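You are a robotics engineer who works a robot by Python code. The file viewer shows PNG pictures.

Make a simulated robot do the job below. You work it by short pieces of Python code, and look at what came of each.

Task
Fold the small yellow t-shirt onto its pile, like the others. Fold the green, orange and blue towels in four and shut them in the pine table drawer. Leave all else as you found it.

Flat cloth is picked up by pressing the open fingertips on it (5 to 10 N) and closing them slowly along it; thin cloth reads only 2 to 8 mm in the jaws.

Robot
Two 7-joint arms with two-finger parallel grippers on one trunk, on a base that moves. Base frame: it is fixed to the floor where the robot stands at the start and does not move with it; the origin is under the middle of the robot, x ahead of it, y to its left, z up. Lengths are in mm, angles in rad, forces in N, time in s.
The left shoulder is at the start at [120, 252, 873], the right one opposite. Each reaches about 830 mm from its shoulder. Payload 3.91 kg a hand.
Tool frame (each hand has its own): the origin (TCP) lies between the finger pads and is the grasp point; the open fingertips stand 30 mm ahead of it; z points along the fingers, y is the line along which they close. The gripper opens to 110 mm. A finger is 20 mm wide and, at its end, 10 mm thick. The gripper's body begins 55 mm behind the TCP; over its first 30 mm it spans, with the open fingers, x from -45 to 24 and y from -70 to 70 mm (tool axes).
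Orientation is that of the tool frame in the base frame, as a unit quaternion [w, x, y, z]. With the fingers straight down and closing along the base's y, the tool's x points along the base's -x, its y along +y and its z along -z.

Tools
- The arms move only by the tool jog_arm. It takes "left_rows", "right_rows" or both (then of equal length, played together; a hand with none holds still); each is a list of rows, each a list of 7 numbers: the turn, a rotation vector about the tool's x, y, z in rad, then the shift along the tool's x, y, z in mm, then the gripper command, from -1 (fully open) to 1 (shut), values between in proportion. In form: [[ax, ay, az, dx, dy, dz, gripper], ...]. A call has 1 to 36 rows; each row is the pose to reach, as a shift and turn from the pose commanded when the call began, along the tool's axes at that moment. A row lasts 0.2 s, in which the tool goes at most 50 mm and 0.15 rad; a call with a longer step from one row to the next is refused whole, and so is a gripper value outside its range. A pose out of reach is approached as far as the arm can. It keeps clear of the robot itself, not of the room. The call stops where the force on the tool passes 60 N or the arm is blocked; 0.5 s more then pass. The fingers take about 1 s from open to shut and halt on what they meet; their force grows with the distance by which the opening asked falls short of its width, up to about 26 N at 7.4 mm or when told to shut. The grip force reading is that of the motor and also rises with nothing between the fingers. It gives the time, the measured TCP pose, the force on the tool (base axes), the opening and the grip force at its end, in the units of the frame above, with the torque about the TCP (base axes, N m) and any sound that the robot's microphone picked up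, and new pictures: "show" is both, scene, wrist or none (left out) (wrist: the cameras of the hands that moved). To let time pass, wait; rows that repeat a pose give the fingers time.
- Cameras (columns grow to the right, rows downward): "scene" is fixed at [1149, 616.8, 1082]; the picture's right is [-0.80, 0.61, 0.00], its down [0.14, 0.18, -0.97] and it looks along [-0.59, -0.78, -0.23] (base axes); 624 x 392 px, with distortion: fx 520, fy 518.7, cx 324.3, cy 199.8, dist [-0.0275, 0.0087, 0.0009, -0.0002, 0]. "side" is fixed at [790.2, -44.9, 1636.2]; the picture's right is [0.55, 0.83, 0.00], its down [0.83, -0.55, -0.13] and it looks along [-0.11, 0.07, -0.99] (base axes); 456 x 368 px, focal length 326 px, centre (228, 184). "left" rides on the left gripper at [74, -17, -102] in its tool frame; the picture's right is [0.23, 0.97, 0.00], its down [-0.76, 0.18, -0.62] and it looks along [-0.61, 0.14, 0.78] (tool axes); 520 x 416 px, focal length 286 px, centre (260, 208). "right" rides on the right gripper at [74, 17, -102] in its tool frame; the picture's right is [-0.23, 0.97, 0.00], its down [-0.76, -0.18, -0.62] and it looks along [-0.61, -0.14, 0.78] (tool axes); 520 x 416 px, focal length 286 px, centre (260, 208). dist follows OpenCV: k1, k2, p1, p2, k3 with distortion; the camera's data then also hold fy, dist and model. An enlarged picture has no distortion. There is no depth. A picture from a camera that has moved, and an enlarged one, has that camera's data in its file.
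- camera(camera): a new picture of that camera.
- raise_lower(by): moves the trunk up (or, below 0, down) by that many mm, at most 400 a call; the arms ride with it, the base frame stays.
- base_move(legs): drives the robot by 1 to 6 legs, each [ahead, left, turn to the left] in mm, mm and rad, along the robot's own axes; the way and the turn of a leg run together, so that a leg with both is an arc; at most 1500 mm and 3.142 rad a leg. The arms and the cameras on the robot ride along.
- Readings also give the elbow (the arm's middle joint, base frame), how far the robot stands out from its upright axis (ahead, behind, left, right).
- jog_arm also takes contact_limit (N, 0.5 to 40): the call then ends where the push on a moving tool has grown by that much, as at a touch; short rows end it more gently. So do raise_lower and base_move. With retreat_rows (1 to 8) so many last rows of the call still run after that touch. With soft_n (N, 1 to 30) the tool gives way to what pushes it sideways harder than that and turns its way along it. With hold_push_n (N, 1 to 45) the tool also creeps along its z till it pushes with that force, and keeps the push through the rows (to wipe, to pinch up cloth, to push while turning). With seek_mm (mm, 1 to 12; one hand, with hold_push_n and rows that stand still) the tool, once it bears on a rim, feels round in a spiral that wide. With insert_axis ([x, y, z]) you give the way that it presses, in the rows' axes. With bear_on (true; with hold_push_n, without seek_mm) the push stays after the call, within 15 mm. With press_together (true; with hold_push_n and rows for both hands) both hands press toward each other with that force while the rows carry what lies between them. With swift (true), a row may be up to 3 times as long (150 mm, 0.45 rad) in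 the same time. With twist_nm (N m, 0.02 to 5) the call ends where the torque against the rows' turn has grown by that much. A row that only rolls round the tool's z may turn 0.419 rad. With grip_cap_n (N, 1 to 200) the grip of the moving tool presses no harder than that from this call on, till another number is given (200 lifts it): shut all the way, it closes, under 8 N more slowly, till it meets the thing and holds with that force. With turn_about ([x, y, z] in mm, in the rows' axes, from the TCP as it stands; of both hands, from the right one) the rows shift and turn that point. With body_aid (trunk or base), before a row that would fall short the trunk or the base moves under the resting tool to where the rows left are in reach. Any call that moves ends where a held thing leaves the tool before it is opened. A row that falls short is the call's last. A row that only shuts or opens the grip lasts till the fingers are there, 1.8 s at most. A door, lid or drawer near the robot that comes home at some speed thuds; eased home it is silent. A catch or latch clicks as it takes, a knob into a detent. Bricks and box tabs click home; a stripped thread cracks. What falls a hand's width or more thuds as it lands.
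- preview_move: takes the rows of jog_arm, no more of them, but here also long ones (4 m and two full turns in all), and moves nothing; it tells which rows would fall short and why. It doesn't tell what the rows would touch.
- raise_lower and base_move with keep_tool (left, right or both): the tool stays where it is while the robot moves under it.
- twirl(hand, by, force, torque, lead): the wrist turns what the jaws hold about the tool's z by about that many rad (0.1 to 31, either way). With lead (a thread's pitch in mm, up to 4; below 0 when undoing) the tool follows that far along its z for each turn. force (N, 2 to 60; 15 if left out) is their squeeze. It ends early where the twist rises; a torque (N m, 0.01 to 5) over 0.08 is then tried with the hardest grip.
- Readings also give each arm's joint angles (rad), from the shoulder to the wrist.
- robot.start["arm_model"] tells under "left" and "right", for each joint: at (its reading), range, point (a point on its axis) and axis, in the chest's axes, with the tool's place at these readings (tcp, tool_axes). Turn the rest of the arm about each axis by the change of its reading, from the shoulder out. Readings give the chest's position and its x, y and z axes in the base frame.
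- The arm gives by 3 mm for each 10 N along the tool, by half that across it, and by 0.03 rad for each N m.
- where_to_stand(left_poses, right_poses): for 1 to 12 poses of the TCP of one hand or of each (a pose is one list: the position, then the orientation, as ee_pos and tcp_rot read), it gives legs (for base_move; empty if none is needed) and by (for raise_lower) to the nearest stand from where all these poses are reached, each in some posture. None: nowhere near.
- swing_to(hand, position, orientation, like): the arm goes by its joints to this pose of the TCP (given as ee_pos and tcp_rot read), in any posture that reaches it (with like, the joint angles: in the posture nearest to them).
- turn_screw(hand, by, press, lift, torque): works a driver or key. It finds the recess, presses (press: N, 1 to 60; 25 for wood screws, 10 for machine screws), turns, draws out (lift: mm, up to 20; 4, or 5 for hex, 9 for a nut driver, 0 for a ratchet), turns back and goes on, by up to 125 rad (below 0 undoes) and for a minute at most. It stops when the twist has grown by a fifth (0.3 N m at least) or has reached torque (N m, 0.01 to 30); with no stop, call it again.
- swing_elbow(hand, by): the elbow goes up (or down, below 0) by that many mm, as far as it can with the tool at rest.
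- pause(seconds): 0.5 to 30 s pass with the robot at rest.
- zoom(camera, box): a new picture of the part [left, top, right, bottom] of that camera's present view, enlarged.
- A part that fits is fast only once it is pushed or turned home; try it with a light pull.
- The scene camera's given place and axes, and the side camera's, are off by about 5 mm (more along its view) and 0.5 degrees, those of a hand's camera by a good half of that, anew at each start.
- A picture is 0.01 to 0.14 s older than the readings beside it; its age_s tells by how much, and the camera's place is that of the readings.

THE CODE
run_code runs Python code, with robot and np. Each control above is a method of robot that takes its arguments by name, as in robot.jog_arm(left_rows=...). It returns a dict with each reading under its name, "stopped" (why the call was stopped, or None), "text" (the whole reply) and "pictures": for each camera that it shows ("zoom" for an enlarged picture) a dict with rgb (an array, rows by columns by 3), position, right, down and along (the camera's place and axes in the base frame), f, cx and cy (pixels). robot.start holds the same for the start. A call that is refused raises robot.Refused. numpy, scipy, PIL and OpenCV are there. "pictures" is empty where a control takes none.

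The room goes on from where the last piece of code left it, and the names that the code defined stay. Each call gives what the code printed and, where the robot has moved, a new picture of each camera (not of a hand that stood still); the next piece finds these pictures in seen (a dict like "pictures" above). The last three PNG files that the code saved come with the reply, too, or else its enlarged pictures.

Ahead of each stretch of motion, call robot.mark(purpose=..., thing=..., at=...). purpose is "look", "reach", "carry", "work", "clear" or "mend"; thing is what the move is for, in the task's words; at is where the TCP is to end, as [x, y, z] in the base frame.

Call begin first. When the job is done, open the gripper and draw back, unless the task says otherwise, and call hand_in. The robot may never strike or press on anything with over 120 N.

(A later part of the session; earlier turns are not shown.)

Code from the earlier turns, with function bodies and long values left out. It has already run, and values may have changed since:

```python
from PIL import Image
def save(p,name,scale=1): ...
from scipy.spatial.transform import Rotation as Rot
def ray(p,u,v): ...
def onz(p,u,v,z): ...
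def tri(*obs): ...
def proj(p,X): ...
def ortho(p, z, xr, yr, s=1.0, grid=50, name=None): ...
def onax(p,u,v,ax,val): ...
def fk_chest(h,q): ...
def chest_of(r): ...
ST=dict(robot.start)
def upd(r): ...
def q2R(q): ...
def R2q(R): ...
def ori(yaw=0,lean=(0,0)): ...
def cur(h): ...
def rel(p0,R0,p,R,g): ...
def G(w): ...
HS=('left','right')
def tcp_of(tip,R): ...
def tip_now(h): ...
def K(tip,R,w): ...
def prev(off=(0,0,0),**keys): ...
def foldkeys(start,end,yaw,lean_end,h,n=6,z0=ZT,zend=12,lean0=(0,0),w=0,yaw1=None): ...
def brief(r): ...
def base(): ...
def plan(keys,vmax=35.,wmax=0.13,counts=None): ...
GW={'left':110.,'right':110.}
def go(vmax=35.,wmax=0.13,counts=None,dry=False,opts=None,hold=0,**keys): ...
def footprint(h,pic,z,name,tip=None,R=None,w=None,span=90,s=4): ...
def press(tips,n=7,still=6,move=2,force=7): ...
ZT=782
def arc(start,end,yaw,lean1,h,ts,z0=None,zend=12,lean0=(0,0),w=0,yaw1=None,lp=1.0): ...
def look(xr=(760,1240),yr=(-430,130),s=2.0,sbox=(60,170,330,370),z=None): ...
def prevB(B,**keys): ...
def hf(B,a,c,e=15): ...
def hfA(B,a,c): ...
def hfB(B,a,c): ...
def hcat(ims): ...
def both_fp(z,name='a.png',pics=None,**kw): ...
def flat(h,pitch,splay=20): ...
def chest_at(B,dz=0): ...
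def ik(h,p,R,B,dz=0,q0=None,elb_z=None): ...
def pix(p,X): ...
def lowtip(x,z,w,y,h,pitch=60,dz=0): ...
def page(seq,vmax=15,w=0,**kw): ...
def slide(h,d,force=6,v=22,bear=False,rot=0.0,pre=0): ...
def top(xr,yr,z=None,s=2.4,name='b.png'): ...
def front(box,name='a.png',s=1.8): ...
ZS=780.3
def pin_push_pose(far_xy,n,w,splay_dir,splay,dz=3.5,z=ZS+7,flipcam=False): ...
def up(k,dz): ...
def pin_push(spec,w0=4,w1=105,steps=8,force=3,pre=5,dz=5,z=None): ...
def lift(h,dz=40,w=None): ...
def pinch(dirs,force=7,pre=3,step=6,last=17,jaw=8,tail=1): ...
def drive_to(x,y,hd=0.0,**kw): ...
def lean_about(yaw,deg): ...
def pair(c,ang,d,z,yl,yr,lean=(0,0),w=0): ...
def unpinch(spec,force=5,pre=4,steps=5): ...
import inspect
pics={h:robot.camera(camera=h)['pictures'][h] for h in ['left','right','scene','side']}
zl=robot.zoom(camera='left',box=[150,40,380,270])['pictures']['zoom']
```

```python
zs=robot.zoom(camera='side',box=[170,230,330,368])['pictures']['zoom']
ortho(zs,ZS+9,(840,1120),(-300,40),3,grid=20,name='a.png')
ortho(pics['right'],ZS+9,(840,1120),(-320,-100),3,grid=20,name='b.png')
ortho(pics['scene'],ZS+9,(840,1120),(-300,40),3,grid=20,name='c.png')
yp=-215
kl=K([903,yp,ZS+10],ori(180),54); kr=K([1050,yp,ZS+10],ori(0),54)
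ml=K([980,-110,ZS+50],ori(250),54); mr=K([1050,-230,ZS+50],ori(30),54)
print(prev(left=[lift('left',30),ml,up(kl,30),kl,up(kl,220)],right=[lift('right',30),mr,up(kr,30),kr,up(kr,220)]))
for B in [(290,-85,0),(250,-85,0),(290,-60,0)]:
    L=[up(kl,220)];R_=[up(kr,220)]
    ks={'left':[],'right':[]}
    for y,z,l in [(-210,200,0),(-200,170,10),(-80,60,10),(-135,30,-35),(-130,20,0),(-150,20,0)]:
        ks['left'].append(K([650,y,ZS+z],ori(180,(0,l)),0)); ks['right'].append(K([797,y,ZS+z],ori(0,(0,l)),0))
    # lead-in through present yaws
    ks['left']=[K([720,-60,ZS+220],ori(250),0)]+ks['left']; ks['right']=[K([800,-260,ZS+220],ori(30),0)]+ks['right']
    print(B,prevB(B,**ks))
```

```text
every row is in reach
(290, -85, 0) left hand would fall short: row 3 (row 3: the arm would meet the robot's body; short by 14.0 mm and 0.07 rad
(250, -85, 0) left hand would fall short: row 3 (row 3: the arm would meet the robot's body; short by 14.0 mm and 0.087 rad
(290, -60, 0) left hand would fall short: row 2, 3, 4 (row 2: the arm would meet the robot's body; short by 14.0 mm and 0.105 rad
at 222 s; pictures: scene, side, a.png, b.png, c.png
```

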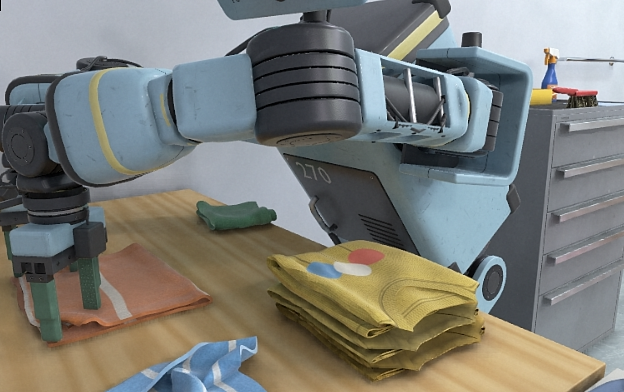

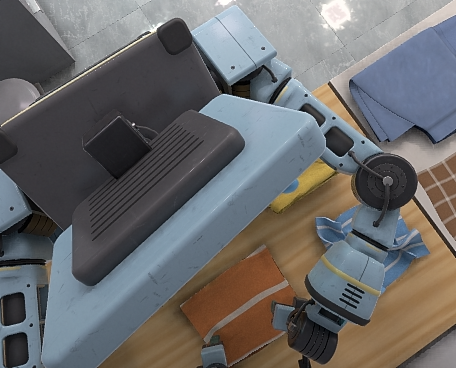

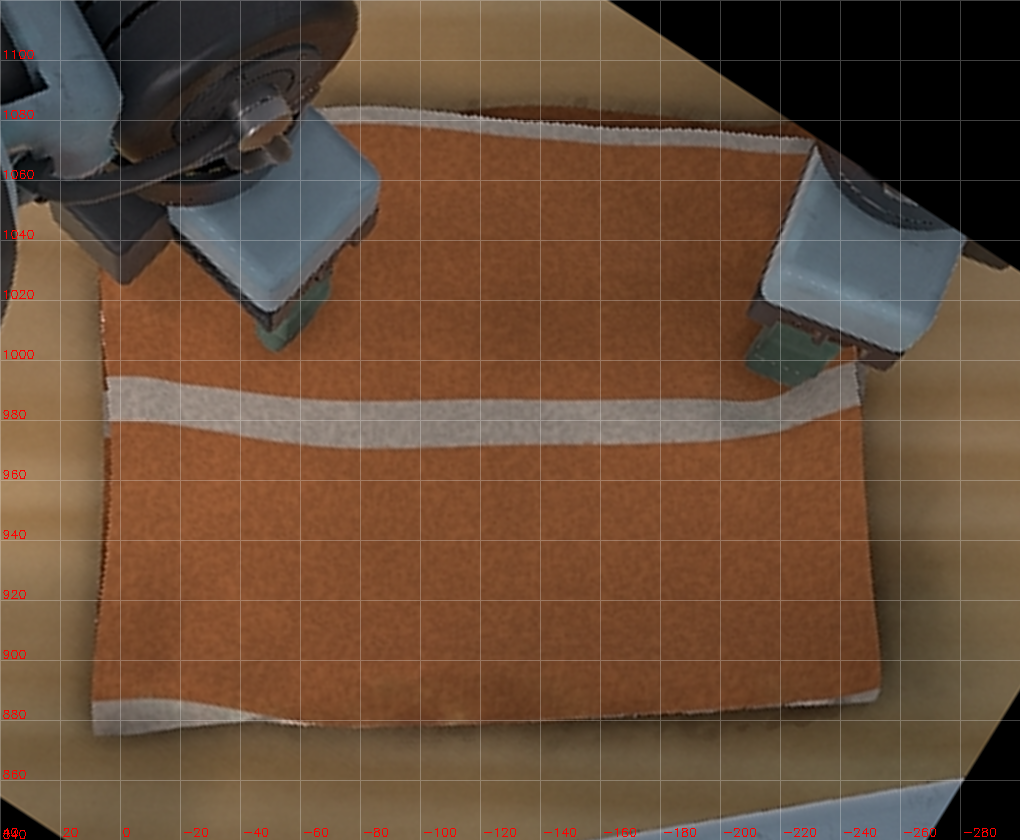

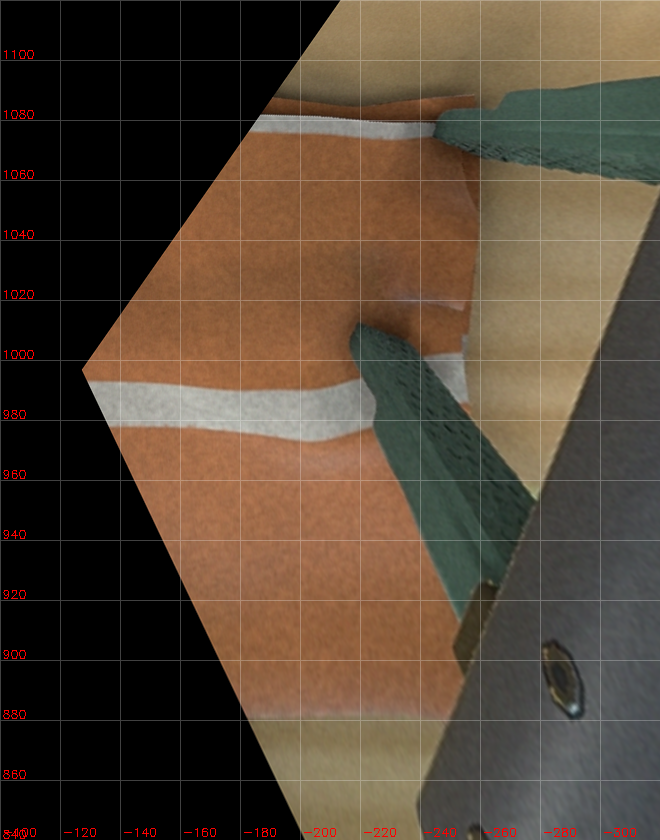

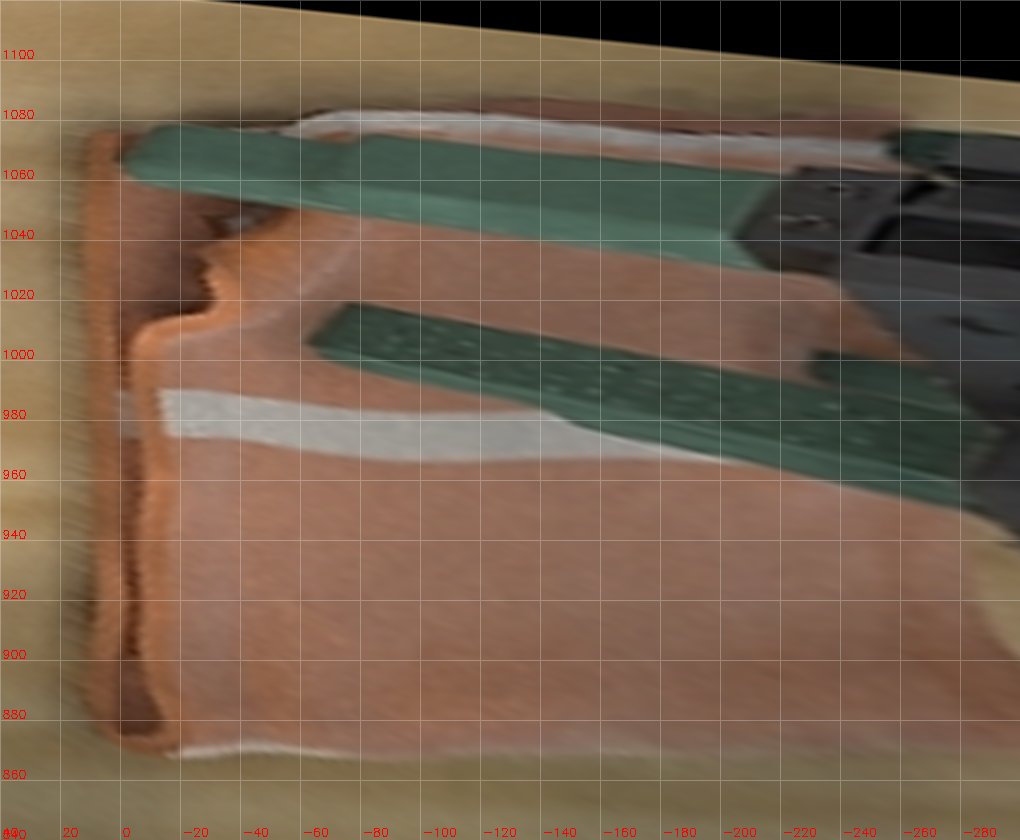

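```python
robot.mark(purpose='reach',thing='orange towel',at=[980,-210,ZS+40])
kl=K([910,-210,ZS+24],ori(180),56); kr=K([1054,-211,ZS+24],ori(0),56)
l1=K([1030,-40,ZS+38],ori(305),70); r1=K([1040,-238,ZS+34],ori(60),64)
l2=K([935,-110,ZS+48],ori(235),60); r2=K([1052,-222,ZS+40],ori(20),58)
r=go(left=[l1,l2,kl],right=[r1,r2,kr],vmax=35,wmax=0.14,opts=dict(show='wrist'))
both_fp(ZS+9,'a.png',pics=r['pictures'],span=80,s=4)
```

```text
t 226.2 stopped: None base [470.7, -107.3, 0.008]
  left tip [ 910.4 -210.4  804.1] F [0.4, 0.0, 0.2] w 56.0 gf 0.2 elb [883.0, 95.1, 1052.9] q [2.283, -0.072, -1.676, 1.52, -1.452, 1.466, -1.573]
  right tip [1054.7 -212.4  802.3] F [-0.1, 0.4, 0.1] w 56.8 gf 0.1 elb [870.8, -453.8, 1078.1] q [2.384, 0.386, -1.885, 1.452, -1.346, 1.367, 1.018]
  * left joints allow a turn about the tool's z of [1.396, -4.712]
  * right joints allow a turn about the tool's z of [2.269, -4.014]
  * stops so far 2
at 226 s; pictures: scene, right, left, side, a.png
```

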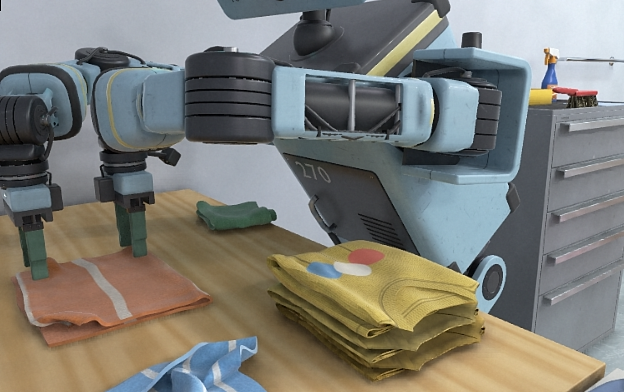

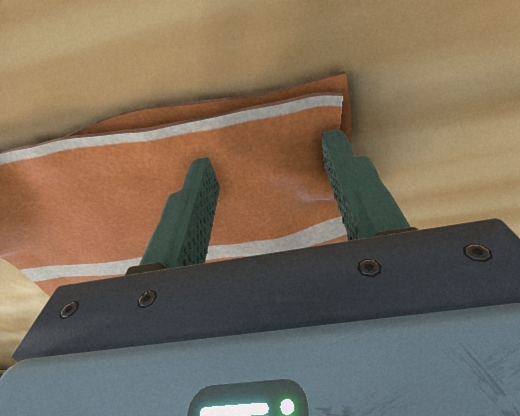

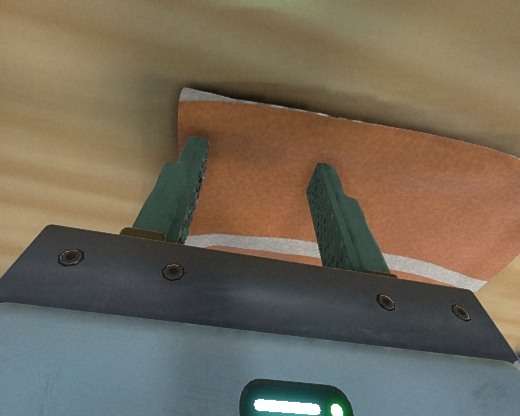

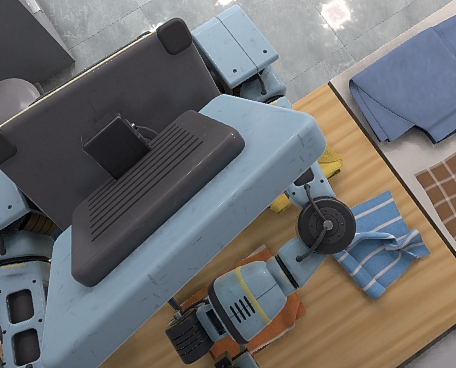

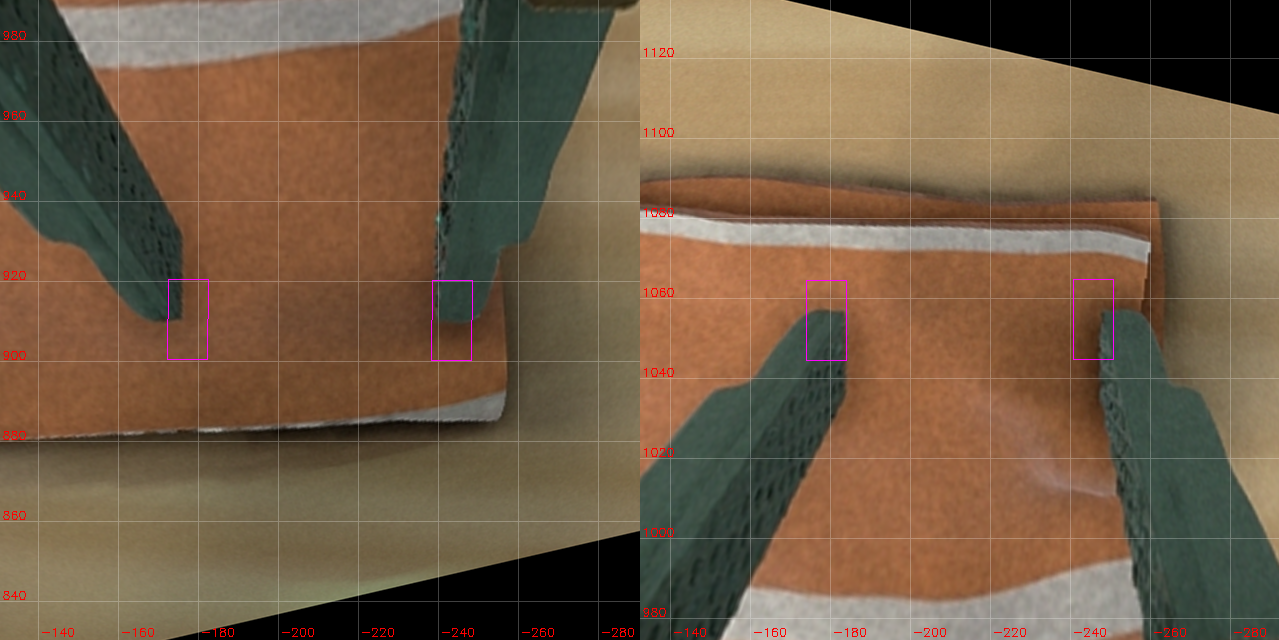

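```python
robot.mark(purpose='reach',thing='orange towel',at=[980,-210,ZS+40])
r=go(left=[K([912,-209,ZS+13],ori(180),56)],right=[K([1053,-211,ZS+14],ori(0),56)],counts=[1])
r=pinch({'left':(0,1),'right':(0,1)},force=8,pre=4,step=6,last=26,jaw=12,tail=2)
pp={h:robot.camera(camera=h)['pictures'][h] for h in HS}
both_fp(ZS+9,'a.png',pics=pp,span=80,s=4)
front((0,220,240,370),'c.png',1.8)
```

```text
t 226.8 stopped: None base [470.7, -107.3, 0.008]
  left tip [ 911.9 -208.5  793.4] F [0.1, 0.1, 0.3] w 56.0 gf 0.0 elb [883.1, 96.9, 1051.9] q [2.285, -0.065, -1.707, 1.532, -1.457, 1.429, -1.559]
  right tip [1053.2 -210.6  795.1] F [-0.4, 0.5, 0.2] w 56.8 gf 0.0 elb [872.2, -452.9, 1075.2] q [2.377, 0.384, -1.89, 1.459, -1.354, 1.356, 1.033]
  * left joints allow a turn about the tool's z of [1.396, -4.538]
  * right joints allow a turn about the tool's z of [2.269, -4.014]
  * stops so far 2
t 229.9 stopped: None base [470.7, -107.3, 0.008]
  left tip [ 912.  -187.6  786.6] F [0.4, -2.6, 8.0] w 11.9 gf 18.0 elb [886.1, 118.1, 1049.1] q [2.276, -0.002, -1.717, 1.599, -1.475, 1.417, -1.557]
  right tip [1052.9 -188.9  787.5] F [-0.6, -1.2, 9.5] w 10.6 gf 18.0 elb [877.9, -434.9, 1069.0] q [2.354, 0.326, -1.883, 1.421, -1.363, 1.349, 1.052]
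  * left_mean force [0.21, -2.68, 8.4]
  * right_mean force [-0.7, -1.57, 8.46]
  * left joints allow a turn about the tool's z of [1.396, -4.712]
  * right joints allow a turn about the tool's z of [1.92, -4.014]
  * stops so far 2
at 230 s; pictures: scene, right, left, side, a.png, c.png
```

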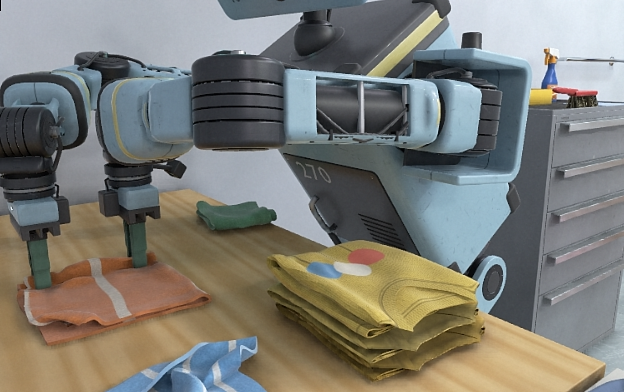

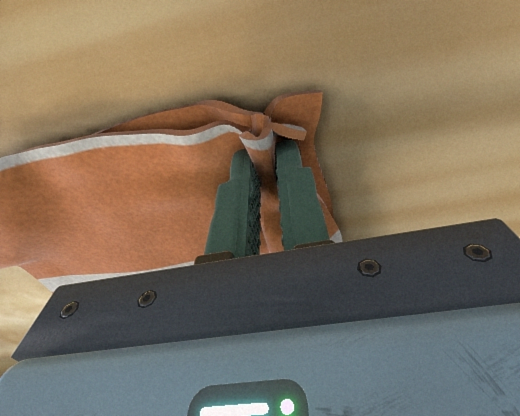

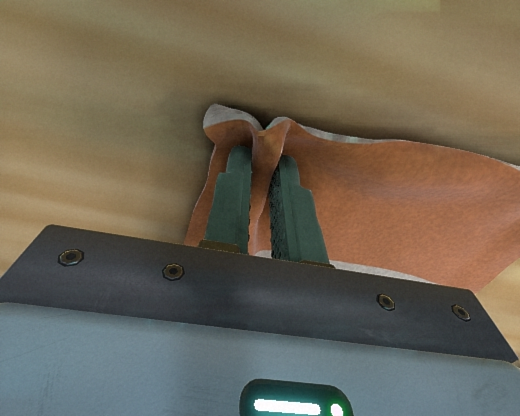

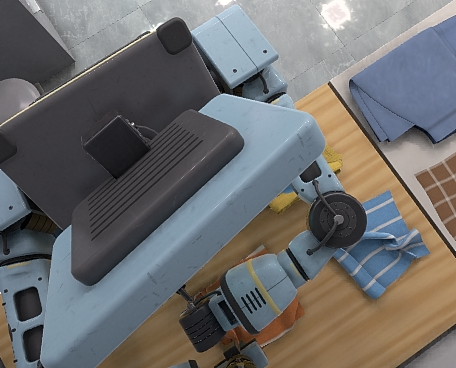

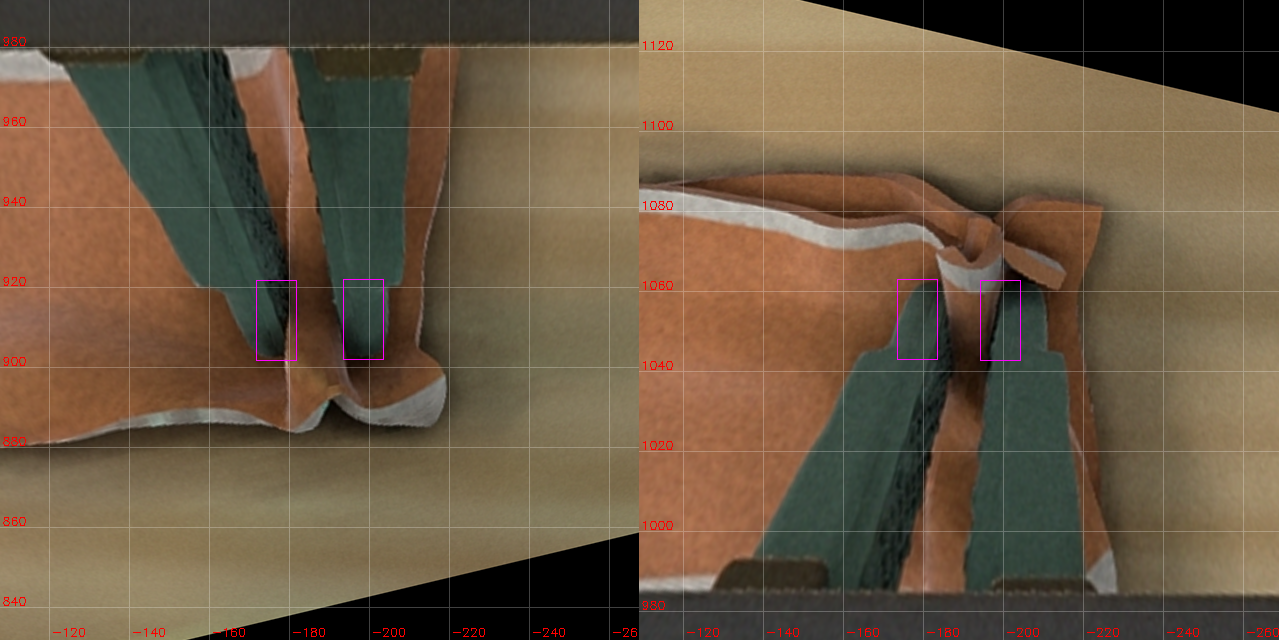

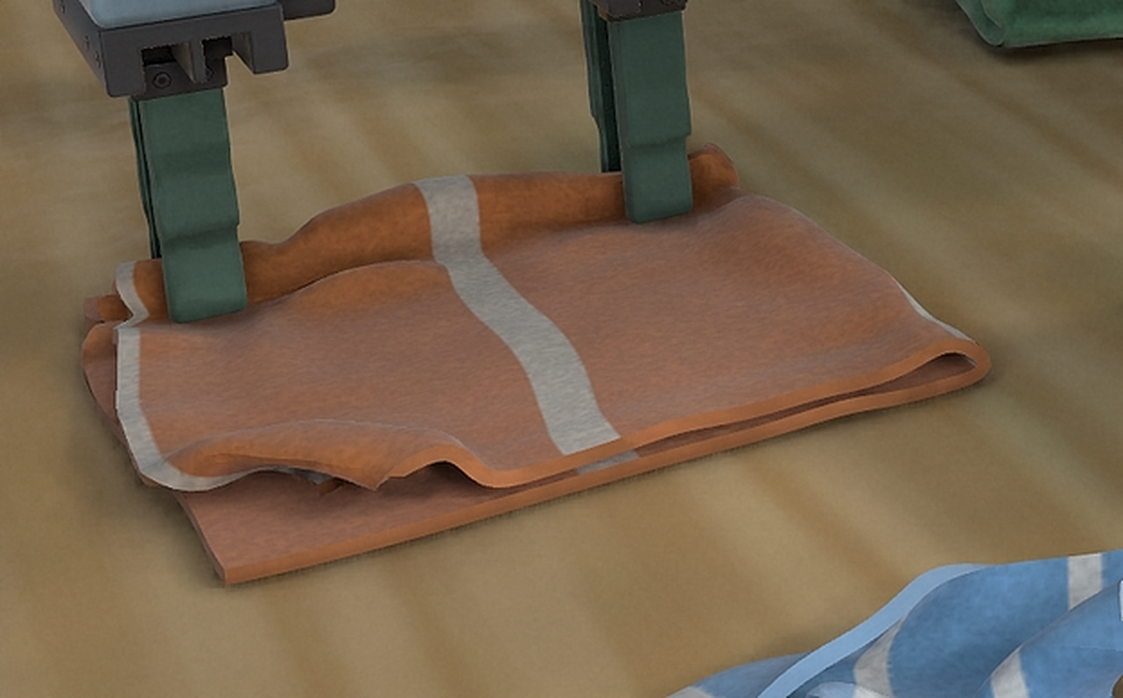

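```python
robot.mark(purpose='work',thing='orange towel (second fold)',at=[980,-165,ZS+245])
def pr(xl,y,z,l=0,d=141,w=0): return K([xl,y,ZS+z],ori(180,(0,l)),w),K([xl+d,y-1,ZS+z],ori(0,(0,l)),w)
ks=[pr(912,-186,30),pr(910,-160,120),pr(905,-160,220)]
r=go(left=[k[0] for k in ks],right=[k[1] for k in ks],counts=[2,3,4],hold=1)
front((0,130,260,360),'c.png',1.8)
```

```text
t 232.2 stopped: None base [470.7, -107.3, 0.008]
  left tip [ 905.4 -159.5  997.1] F [0.1, 0.1, -0.3] w 10.8 gf 15.3 elb [860.0, 138.9, 1155.9] q [2.581, 0.059, -1.443, 1.517, -1.168, 1.737, -1.627]
  right tip [1046.2 -160.8  996.6] F [-0.1, 0.3, -0.5] w 10.2 gf 16.6 elb [855.1, -398.0, 1165.1] q [2.639, 0.216, -1.714, 1.201, -1.136, 1.698, 0.988]
  * left joints allow a turn about the tool's z of [1.396, -1.92]
  * right joints allow a turn about the tool's z of [2.269, -4.014]
  * stops so far 2
at 232 s; pictures: scene, right, left, side, c.png
```

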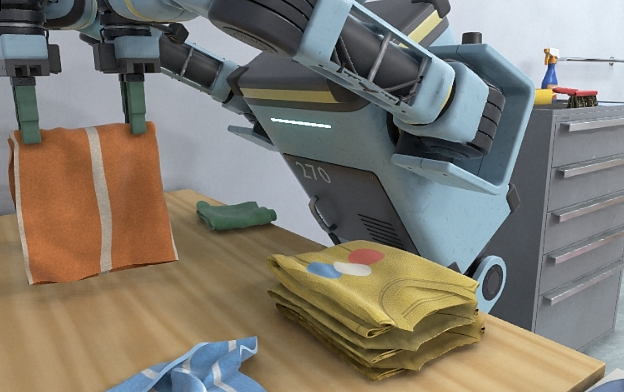

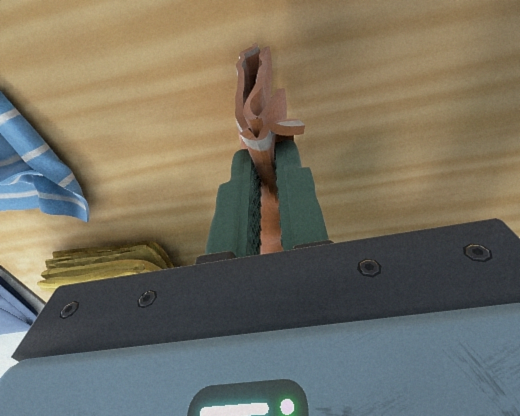

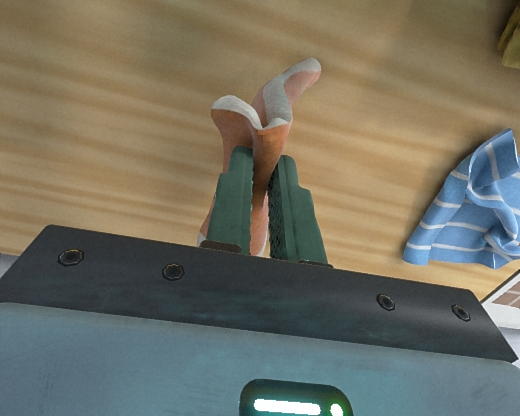

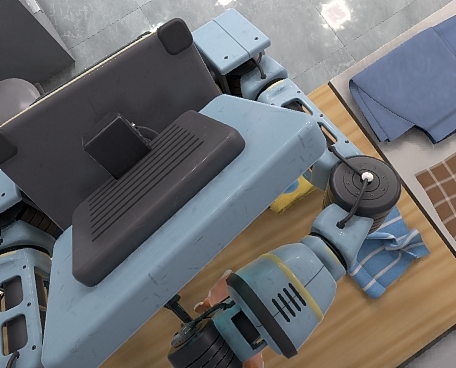

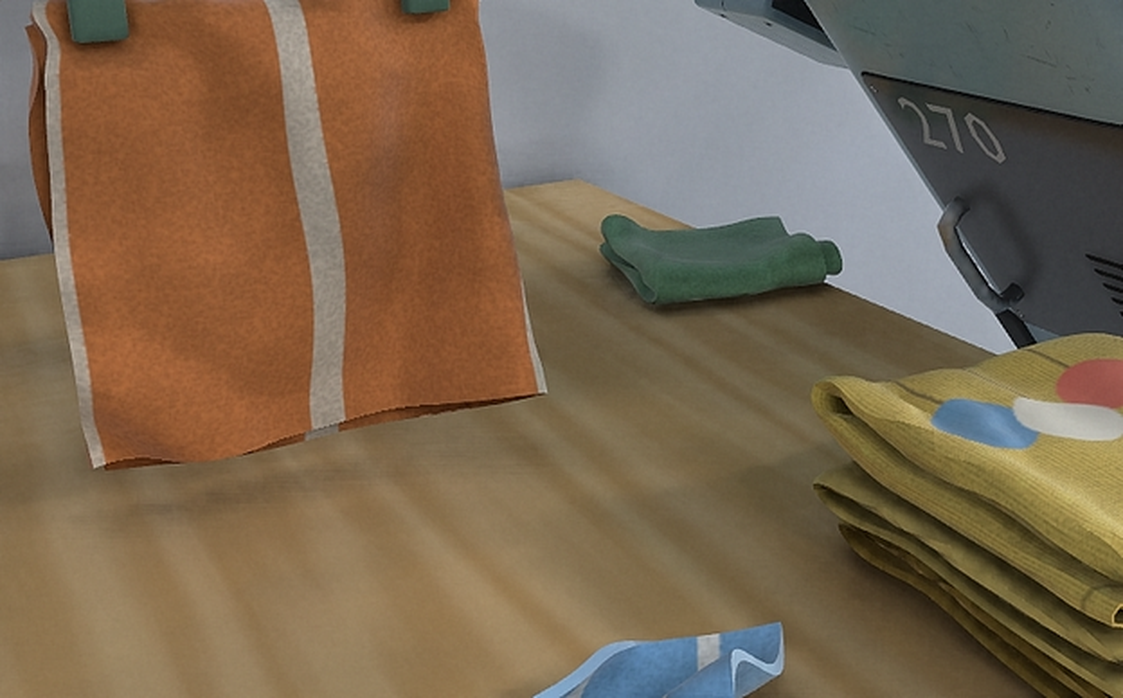

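```python
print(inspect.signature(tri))
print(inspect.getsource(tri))
S=seen['scene']
print('near',tri([(S,(178.5,260.5)),(seen['left'],(315,60))]) if True else None)
print('far',tri([(S,(29,284.5)),(seen['right'],(252,48))]))
```

```text
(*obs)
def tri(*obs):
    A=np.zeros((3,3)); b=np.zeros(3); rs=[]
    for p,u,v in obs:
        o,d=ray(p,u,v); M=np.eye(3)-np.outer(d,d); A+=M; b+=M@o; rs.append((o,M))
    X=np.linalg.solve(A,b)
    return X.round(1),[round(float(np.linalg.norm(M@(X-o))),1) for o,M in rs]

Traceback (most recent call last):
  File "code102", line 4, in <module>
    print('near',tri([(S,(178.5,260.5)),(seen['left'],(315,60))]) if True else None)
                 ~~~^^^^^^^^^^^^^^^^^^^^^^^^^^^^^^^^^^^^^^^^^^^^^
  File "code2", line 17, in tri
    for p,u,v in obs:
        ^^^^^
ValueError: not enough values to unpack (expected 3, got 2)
at 232 s; pictures: none, as the robot has not moved
```

```python
print('near',tri((S,178.5,260.5),(seen['left'],315,60)))
print('far',tri((S,29,284.5),(seen['right'],252,48)))
for B in [(240,-65,0),(215,-65,0)]:
    ks=[pr(655,-170,215),pr(655,-170,186),pr(655,-110,168),pr(655,-10,62),pr(655,-80,40,-30),pr(655,-98,25,-30),pr(655,-92,18),pr(655,-115,18)]
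    print(B,prevB(B,left=[k[0] for k in ks],right=[k[1] for k in ks]))
```

```text
near (array([ 876.9, -108.5,  816.4]), [2.3, 2.3])
far (array([1069.7, -158.8,  808.7]), [0.1, 0.1])
(240, -65, 0) every row is in reach
(215, -65, 0) every row is in reach
at 235 s; pictures: scene, side
```

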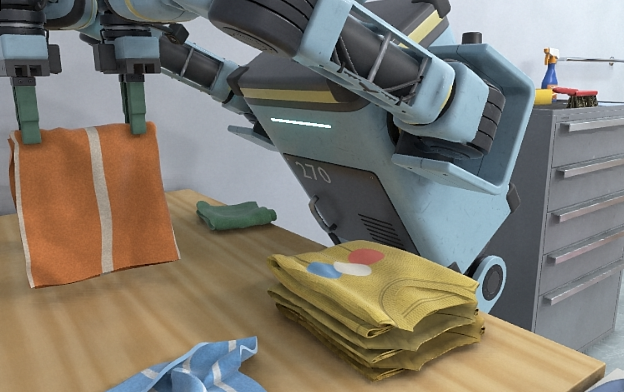

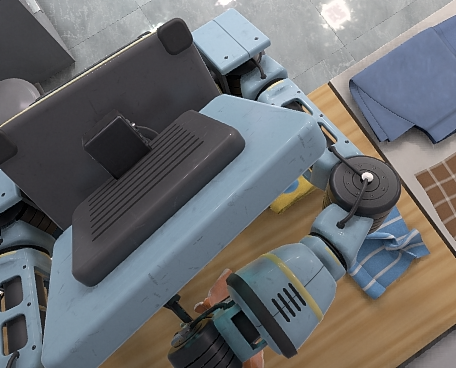

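```python
ks=[pr(657,-160,200,-18),pr(657,-150,180,-20),pr(657,-100,160,-20),pr(657,-60,120,-15),pr(657,-5,62,-5),pr(657,-75,40,-30),pr(657,-95,25,-30)]
t=prevB((222,-65,0),left=[k[0] for k in ks],right=[k[1] for k in ks]); print(t)
if 'every row' in t:
    robot.mark(purpose='carry',thing='orange towel',at=[727,-118,ZS+247])
    drive_to(222,-65,0.0)
    robot.mark(purpose='work',thing='orange towel (second fold)',at=[727,-70,ZS+170])
    ks=[pr(657,-158,204,-18),pr(657,-152,181,-20),pr(657,-105,163,-20),pr(657,-72,138,-16)]
    r=go(left=[k[0] for k in ks],right=[k[1] for k in ks],counts=[3,2,3,2],opts=dict(show='wrist'))
    front((130,120,330,300),'c.png',1.8)
    Image.fromarray(hcat([ortho(r['pictures'][h],ZS+9,(590,860),(-230,60),2.2,grid=20) for h in HS])).save('a.png')
```

```text
every row is in reach
t 236.7 stopped: None base [228.1, -66.8, -0.002]
  left tip [ 660.1 -121.1  996.6] F [0.2, 0.0, -0.5] w 10.8 gf 15.5 elb [617.9, 178.0, 1156.0] q [2.581, 0.059, -1.443, 1.517, -1.168, 1.735, -1.627]
  right tip [ 801.4 -124.1  996.3] F [-0.1, 0.0, 0.2] w 10.1 gf 16.3 elb [608.1, -359.0, 1163.9] q [2.639, 0.218, -1.714, 1.203, -1.138, 1.698, 0.986]
  * stops so far 2
t 239.3 stopped: None base [227.7, -66.7, -0.002]
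  left tip [656.6 -72.1 918.4] F [0.0, -0.3, -0.4] w 10.9 gf 14.6 elb [624.0, 292.1, 1084.2] q [2.358, 0.408, -1.438, 1.937, -1.337, 1.419, -1.581]
  right tip [797.6 -72.7 917.9] F [-0.5, -0.2, -0.2] w 9.2 gf 18.9 elb [621.1, -265.1, 1132.1] q [2.539, -0.068, -1.834, 1.049, -1.257, 1.761, 1.042]
  * left joints allow a turn about the tool's z of [1.396, -1.745]
  * right joints allow a turn about the tool's z of [2.094, -4.014]
  * stops so far 2
at 239 s; pictures: scene, right, left, side, c.png, a.png
```

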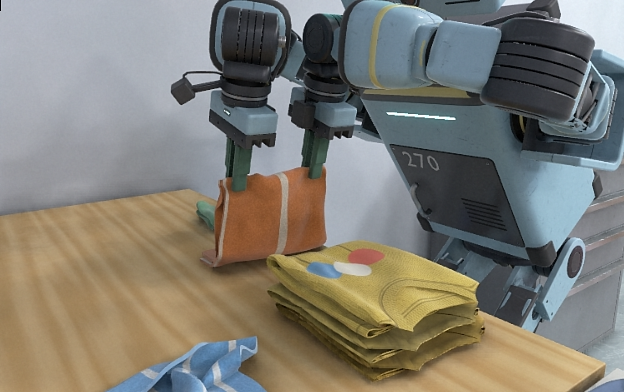

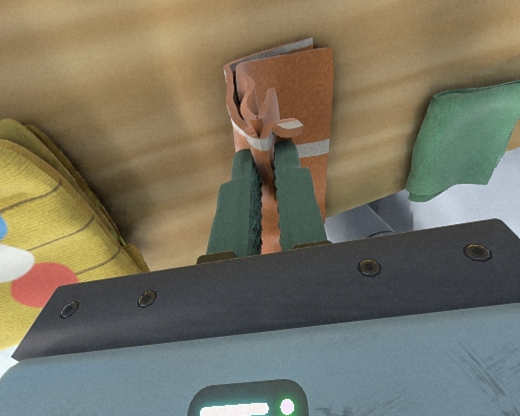

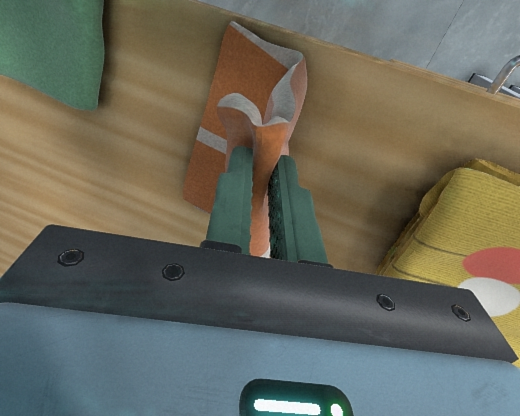

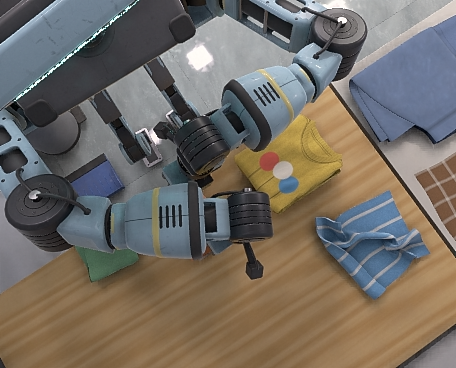

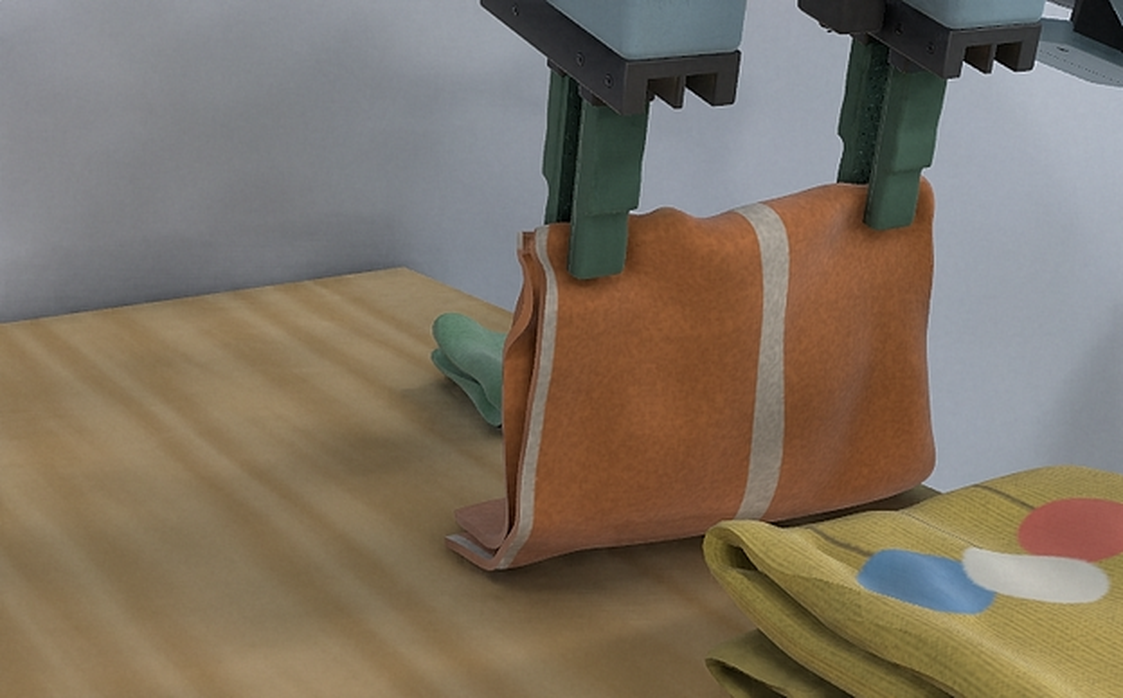

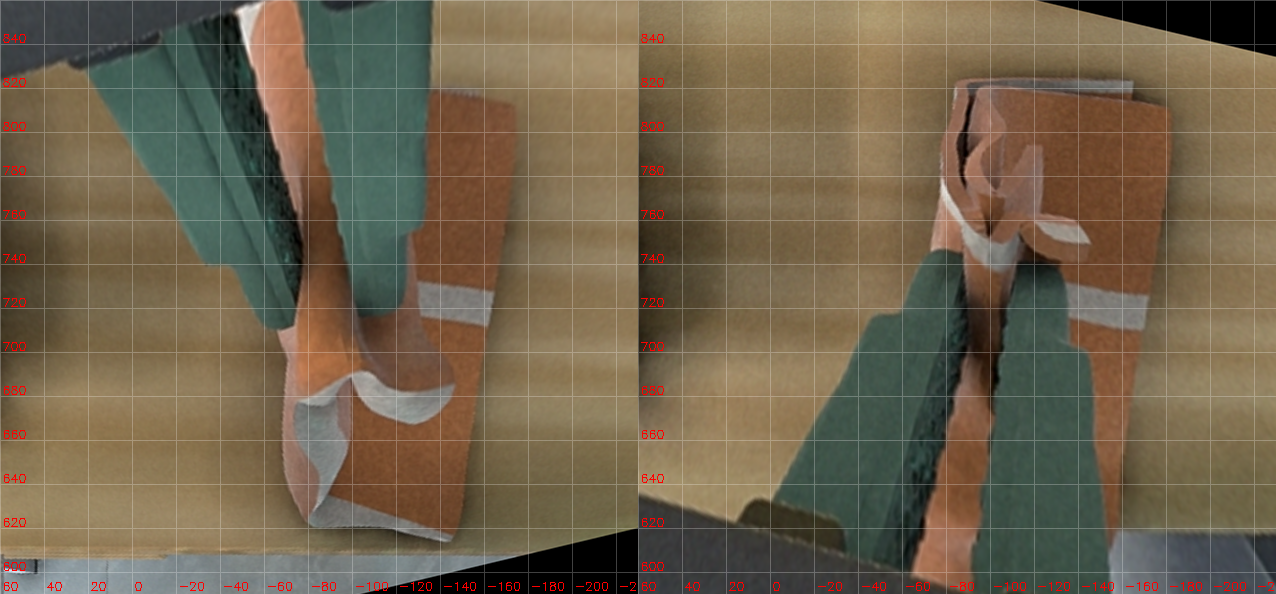

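```python
def pr2(xl,y,z,l=0,ang=0,d=141,w=0):
    a=np.radians(ang); Rz=Rot.from_rotvec([0,0,a]); c=np.array([xl+d/2,y,ZS+z]); v=Rz.apply([d/2,0,0])
    return K(c-v,Rz*ori(180,(0,l)),w),K(c+v+[0,-1,0],Rz*ori(0,(0,l)),w)
ks=[pr2(659,-36,106,-12,-2),pr2(661,-8,74,-10,-3)]
r=go(left=[k[0] for k in ks],right=[k[1] for k in ks],counts=[2,3],opts=dict(show='wrist'))
front((150,140,330,300),'c.png',1.8)
Image.fromarray(hcat([ortho(r['pictures'][h],ZS+9,(590,860),(-230,60),2.2,grid=20) for h in HS])).save('a.png')
```

```text
t 241.1 stopped: None base [227.8, -66.7, -0.002]
  left tip [661.3  -3.9 853.9] F [0.3, 0.1, 0.0] w 10.8 gf 15.2 elb [610.0, 338.1, 1054.9] q [2.29, 0.557, -1.538, 2.039, -1.415, 1.435, -1.705]
  right tip [802.6 -12.2 854.5] F [-0.3, -0.1, 0.1] w 9.2 gf 19.3 elb [625.8, -224.8, 1081.9] q [2.391, -0.188, -1.791, 0.895, -1.321, 1.662, 1.093]
  * left joints allow a turn about the tool's z of [1.222, -4.887]
  * right joints allow a turn about the tool's z of [0.0, -4.014]
  * stops so far 2
at 241 s; pictures: scene, right, left, side, c.png, a.png
```

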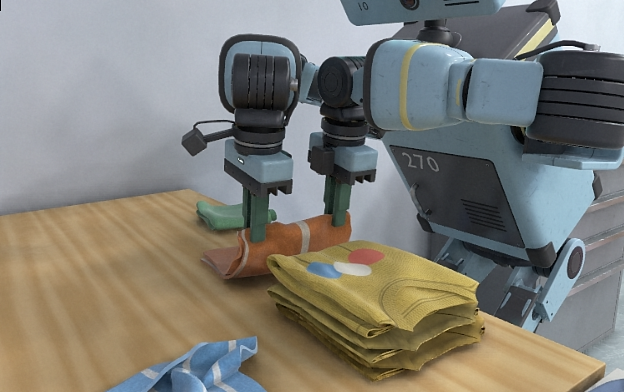

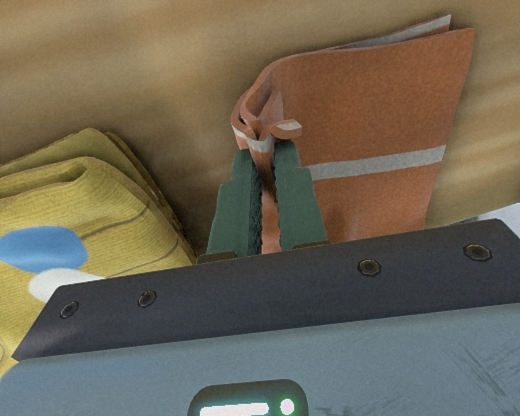

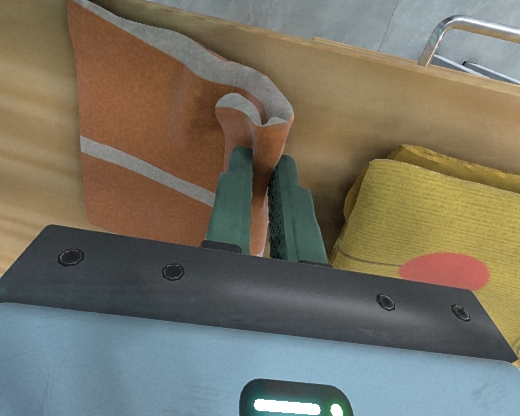

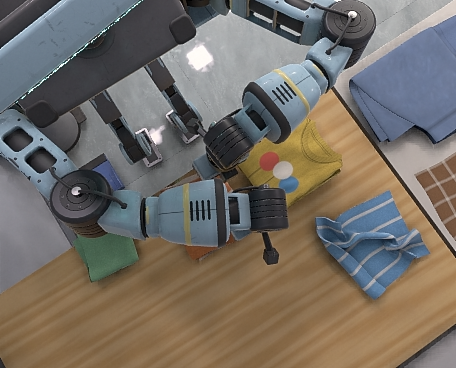

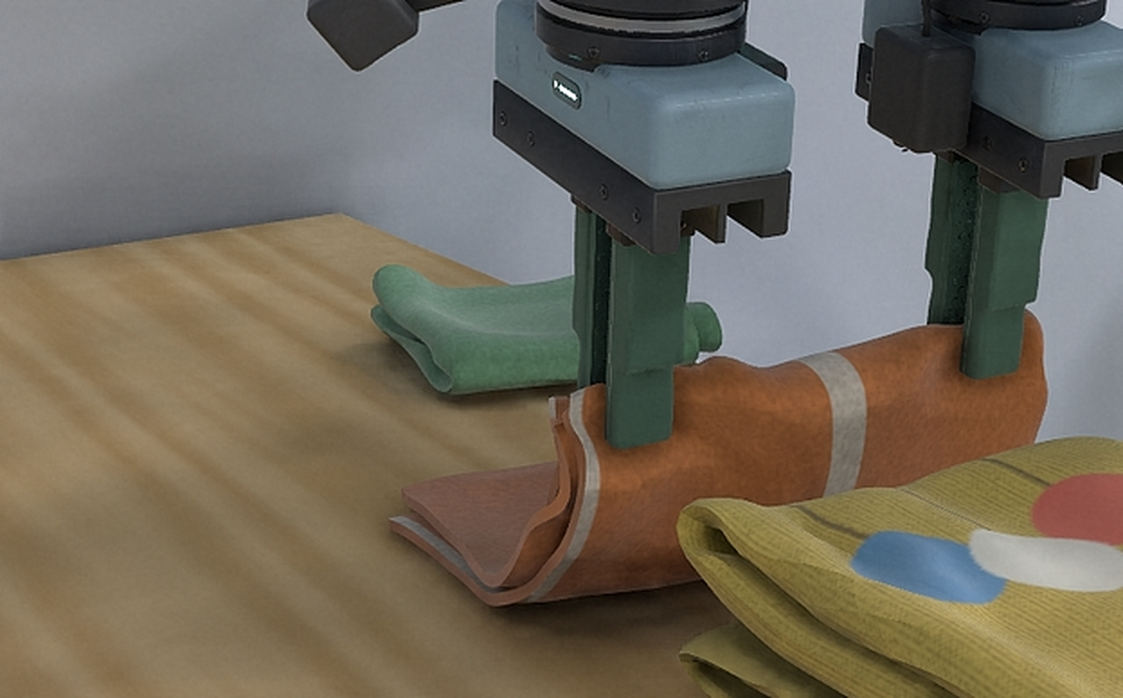

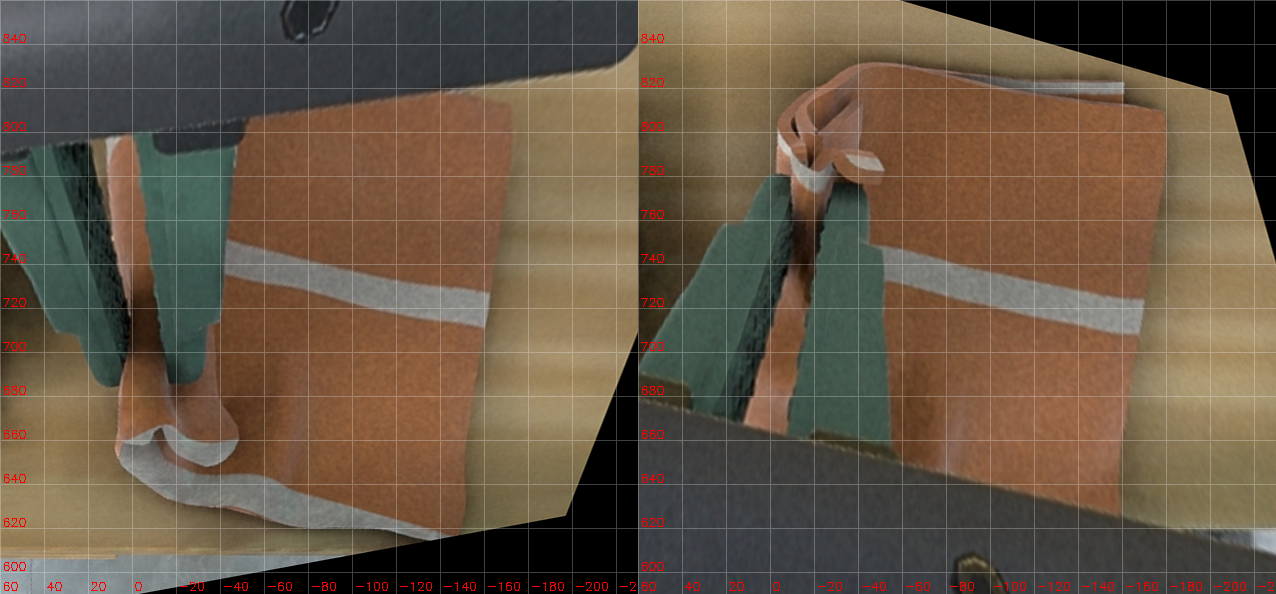

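```python
def unpinch2(spec,force=5,pre=4,steps=6,tail=0):
    kw={}
    for h,(d,w1) in spec.items():
        p0,R0=cur(h); w0=float(ST[h+'_grip_width']); d=np.array([d[0],d[1],0.])
        if np.linalg.norm(d)>0: d/=np.linalg.norm(d)
        rows=[rel(p0,R0,p0,R0,G(GW[h]))]*pre+[rel(p0,R0,p0+d*(w-w0)/2,R0,G(w)) for w in np.linspace(w0,w1,steps+1)[1:]]
        kw[h+'_rows']=rows+[rows[-1]]*tail
    r=robot.jog_arm(**kw,hold_push_n=force)
    for h,(d,w1) in spec.items(): GW[h]=w1
    return brief(r)
ks=[pr2(656,-46,66,-16,-4),pr2(651,-82,49,-18,-5),pr2(649,-96,33,-10,-5),pr2(649.5,-91,22,0,-5)]
r=go(left=[k[0] for k in ks],right=[k[1] for k in ks],counts=[2,2,2,2],opts=dict(show='wrist'))
Image.fromarray(hcat([ortho(r['pictures'][h],ZS+14,(590,860),(-200,60),2.4,grid=20) for h in HS])).save('a.png')
front((150,160,330,300),'c.png',1.8)
```

```text
t 244.3 stopped: None base [227.7, -66.7, -0.002]
  left tip [649.9 -85.2 803. ] F [0.3, 0.0, 2.2] w 9.8 gf 19.2 elb [644.1, 221.0, 1049.2] q [2.274, 0.19, -1.658, 1.845, -1.501, 1.485, -1.576]
  right tip [788.9 -98.2 801.8] F [-0.5, -0.6, 1.9] w 9.0 gf 17.7 elb [637.8, -363.9, 1063.0] q [2.328, 0.23, -1.785, 1.41, -1.389, 1.419, 1.236]
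  * left joints allow a turn about the tool's z of [1.396, -4.887]
  * right joints allow a turn about the tool's z of [1.745, -4.189]
  * stops so far 2
at 244 s; pictures: scene, right, left, side, a.png, c.png
```

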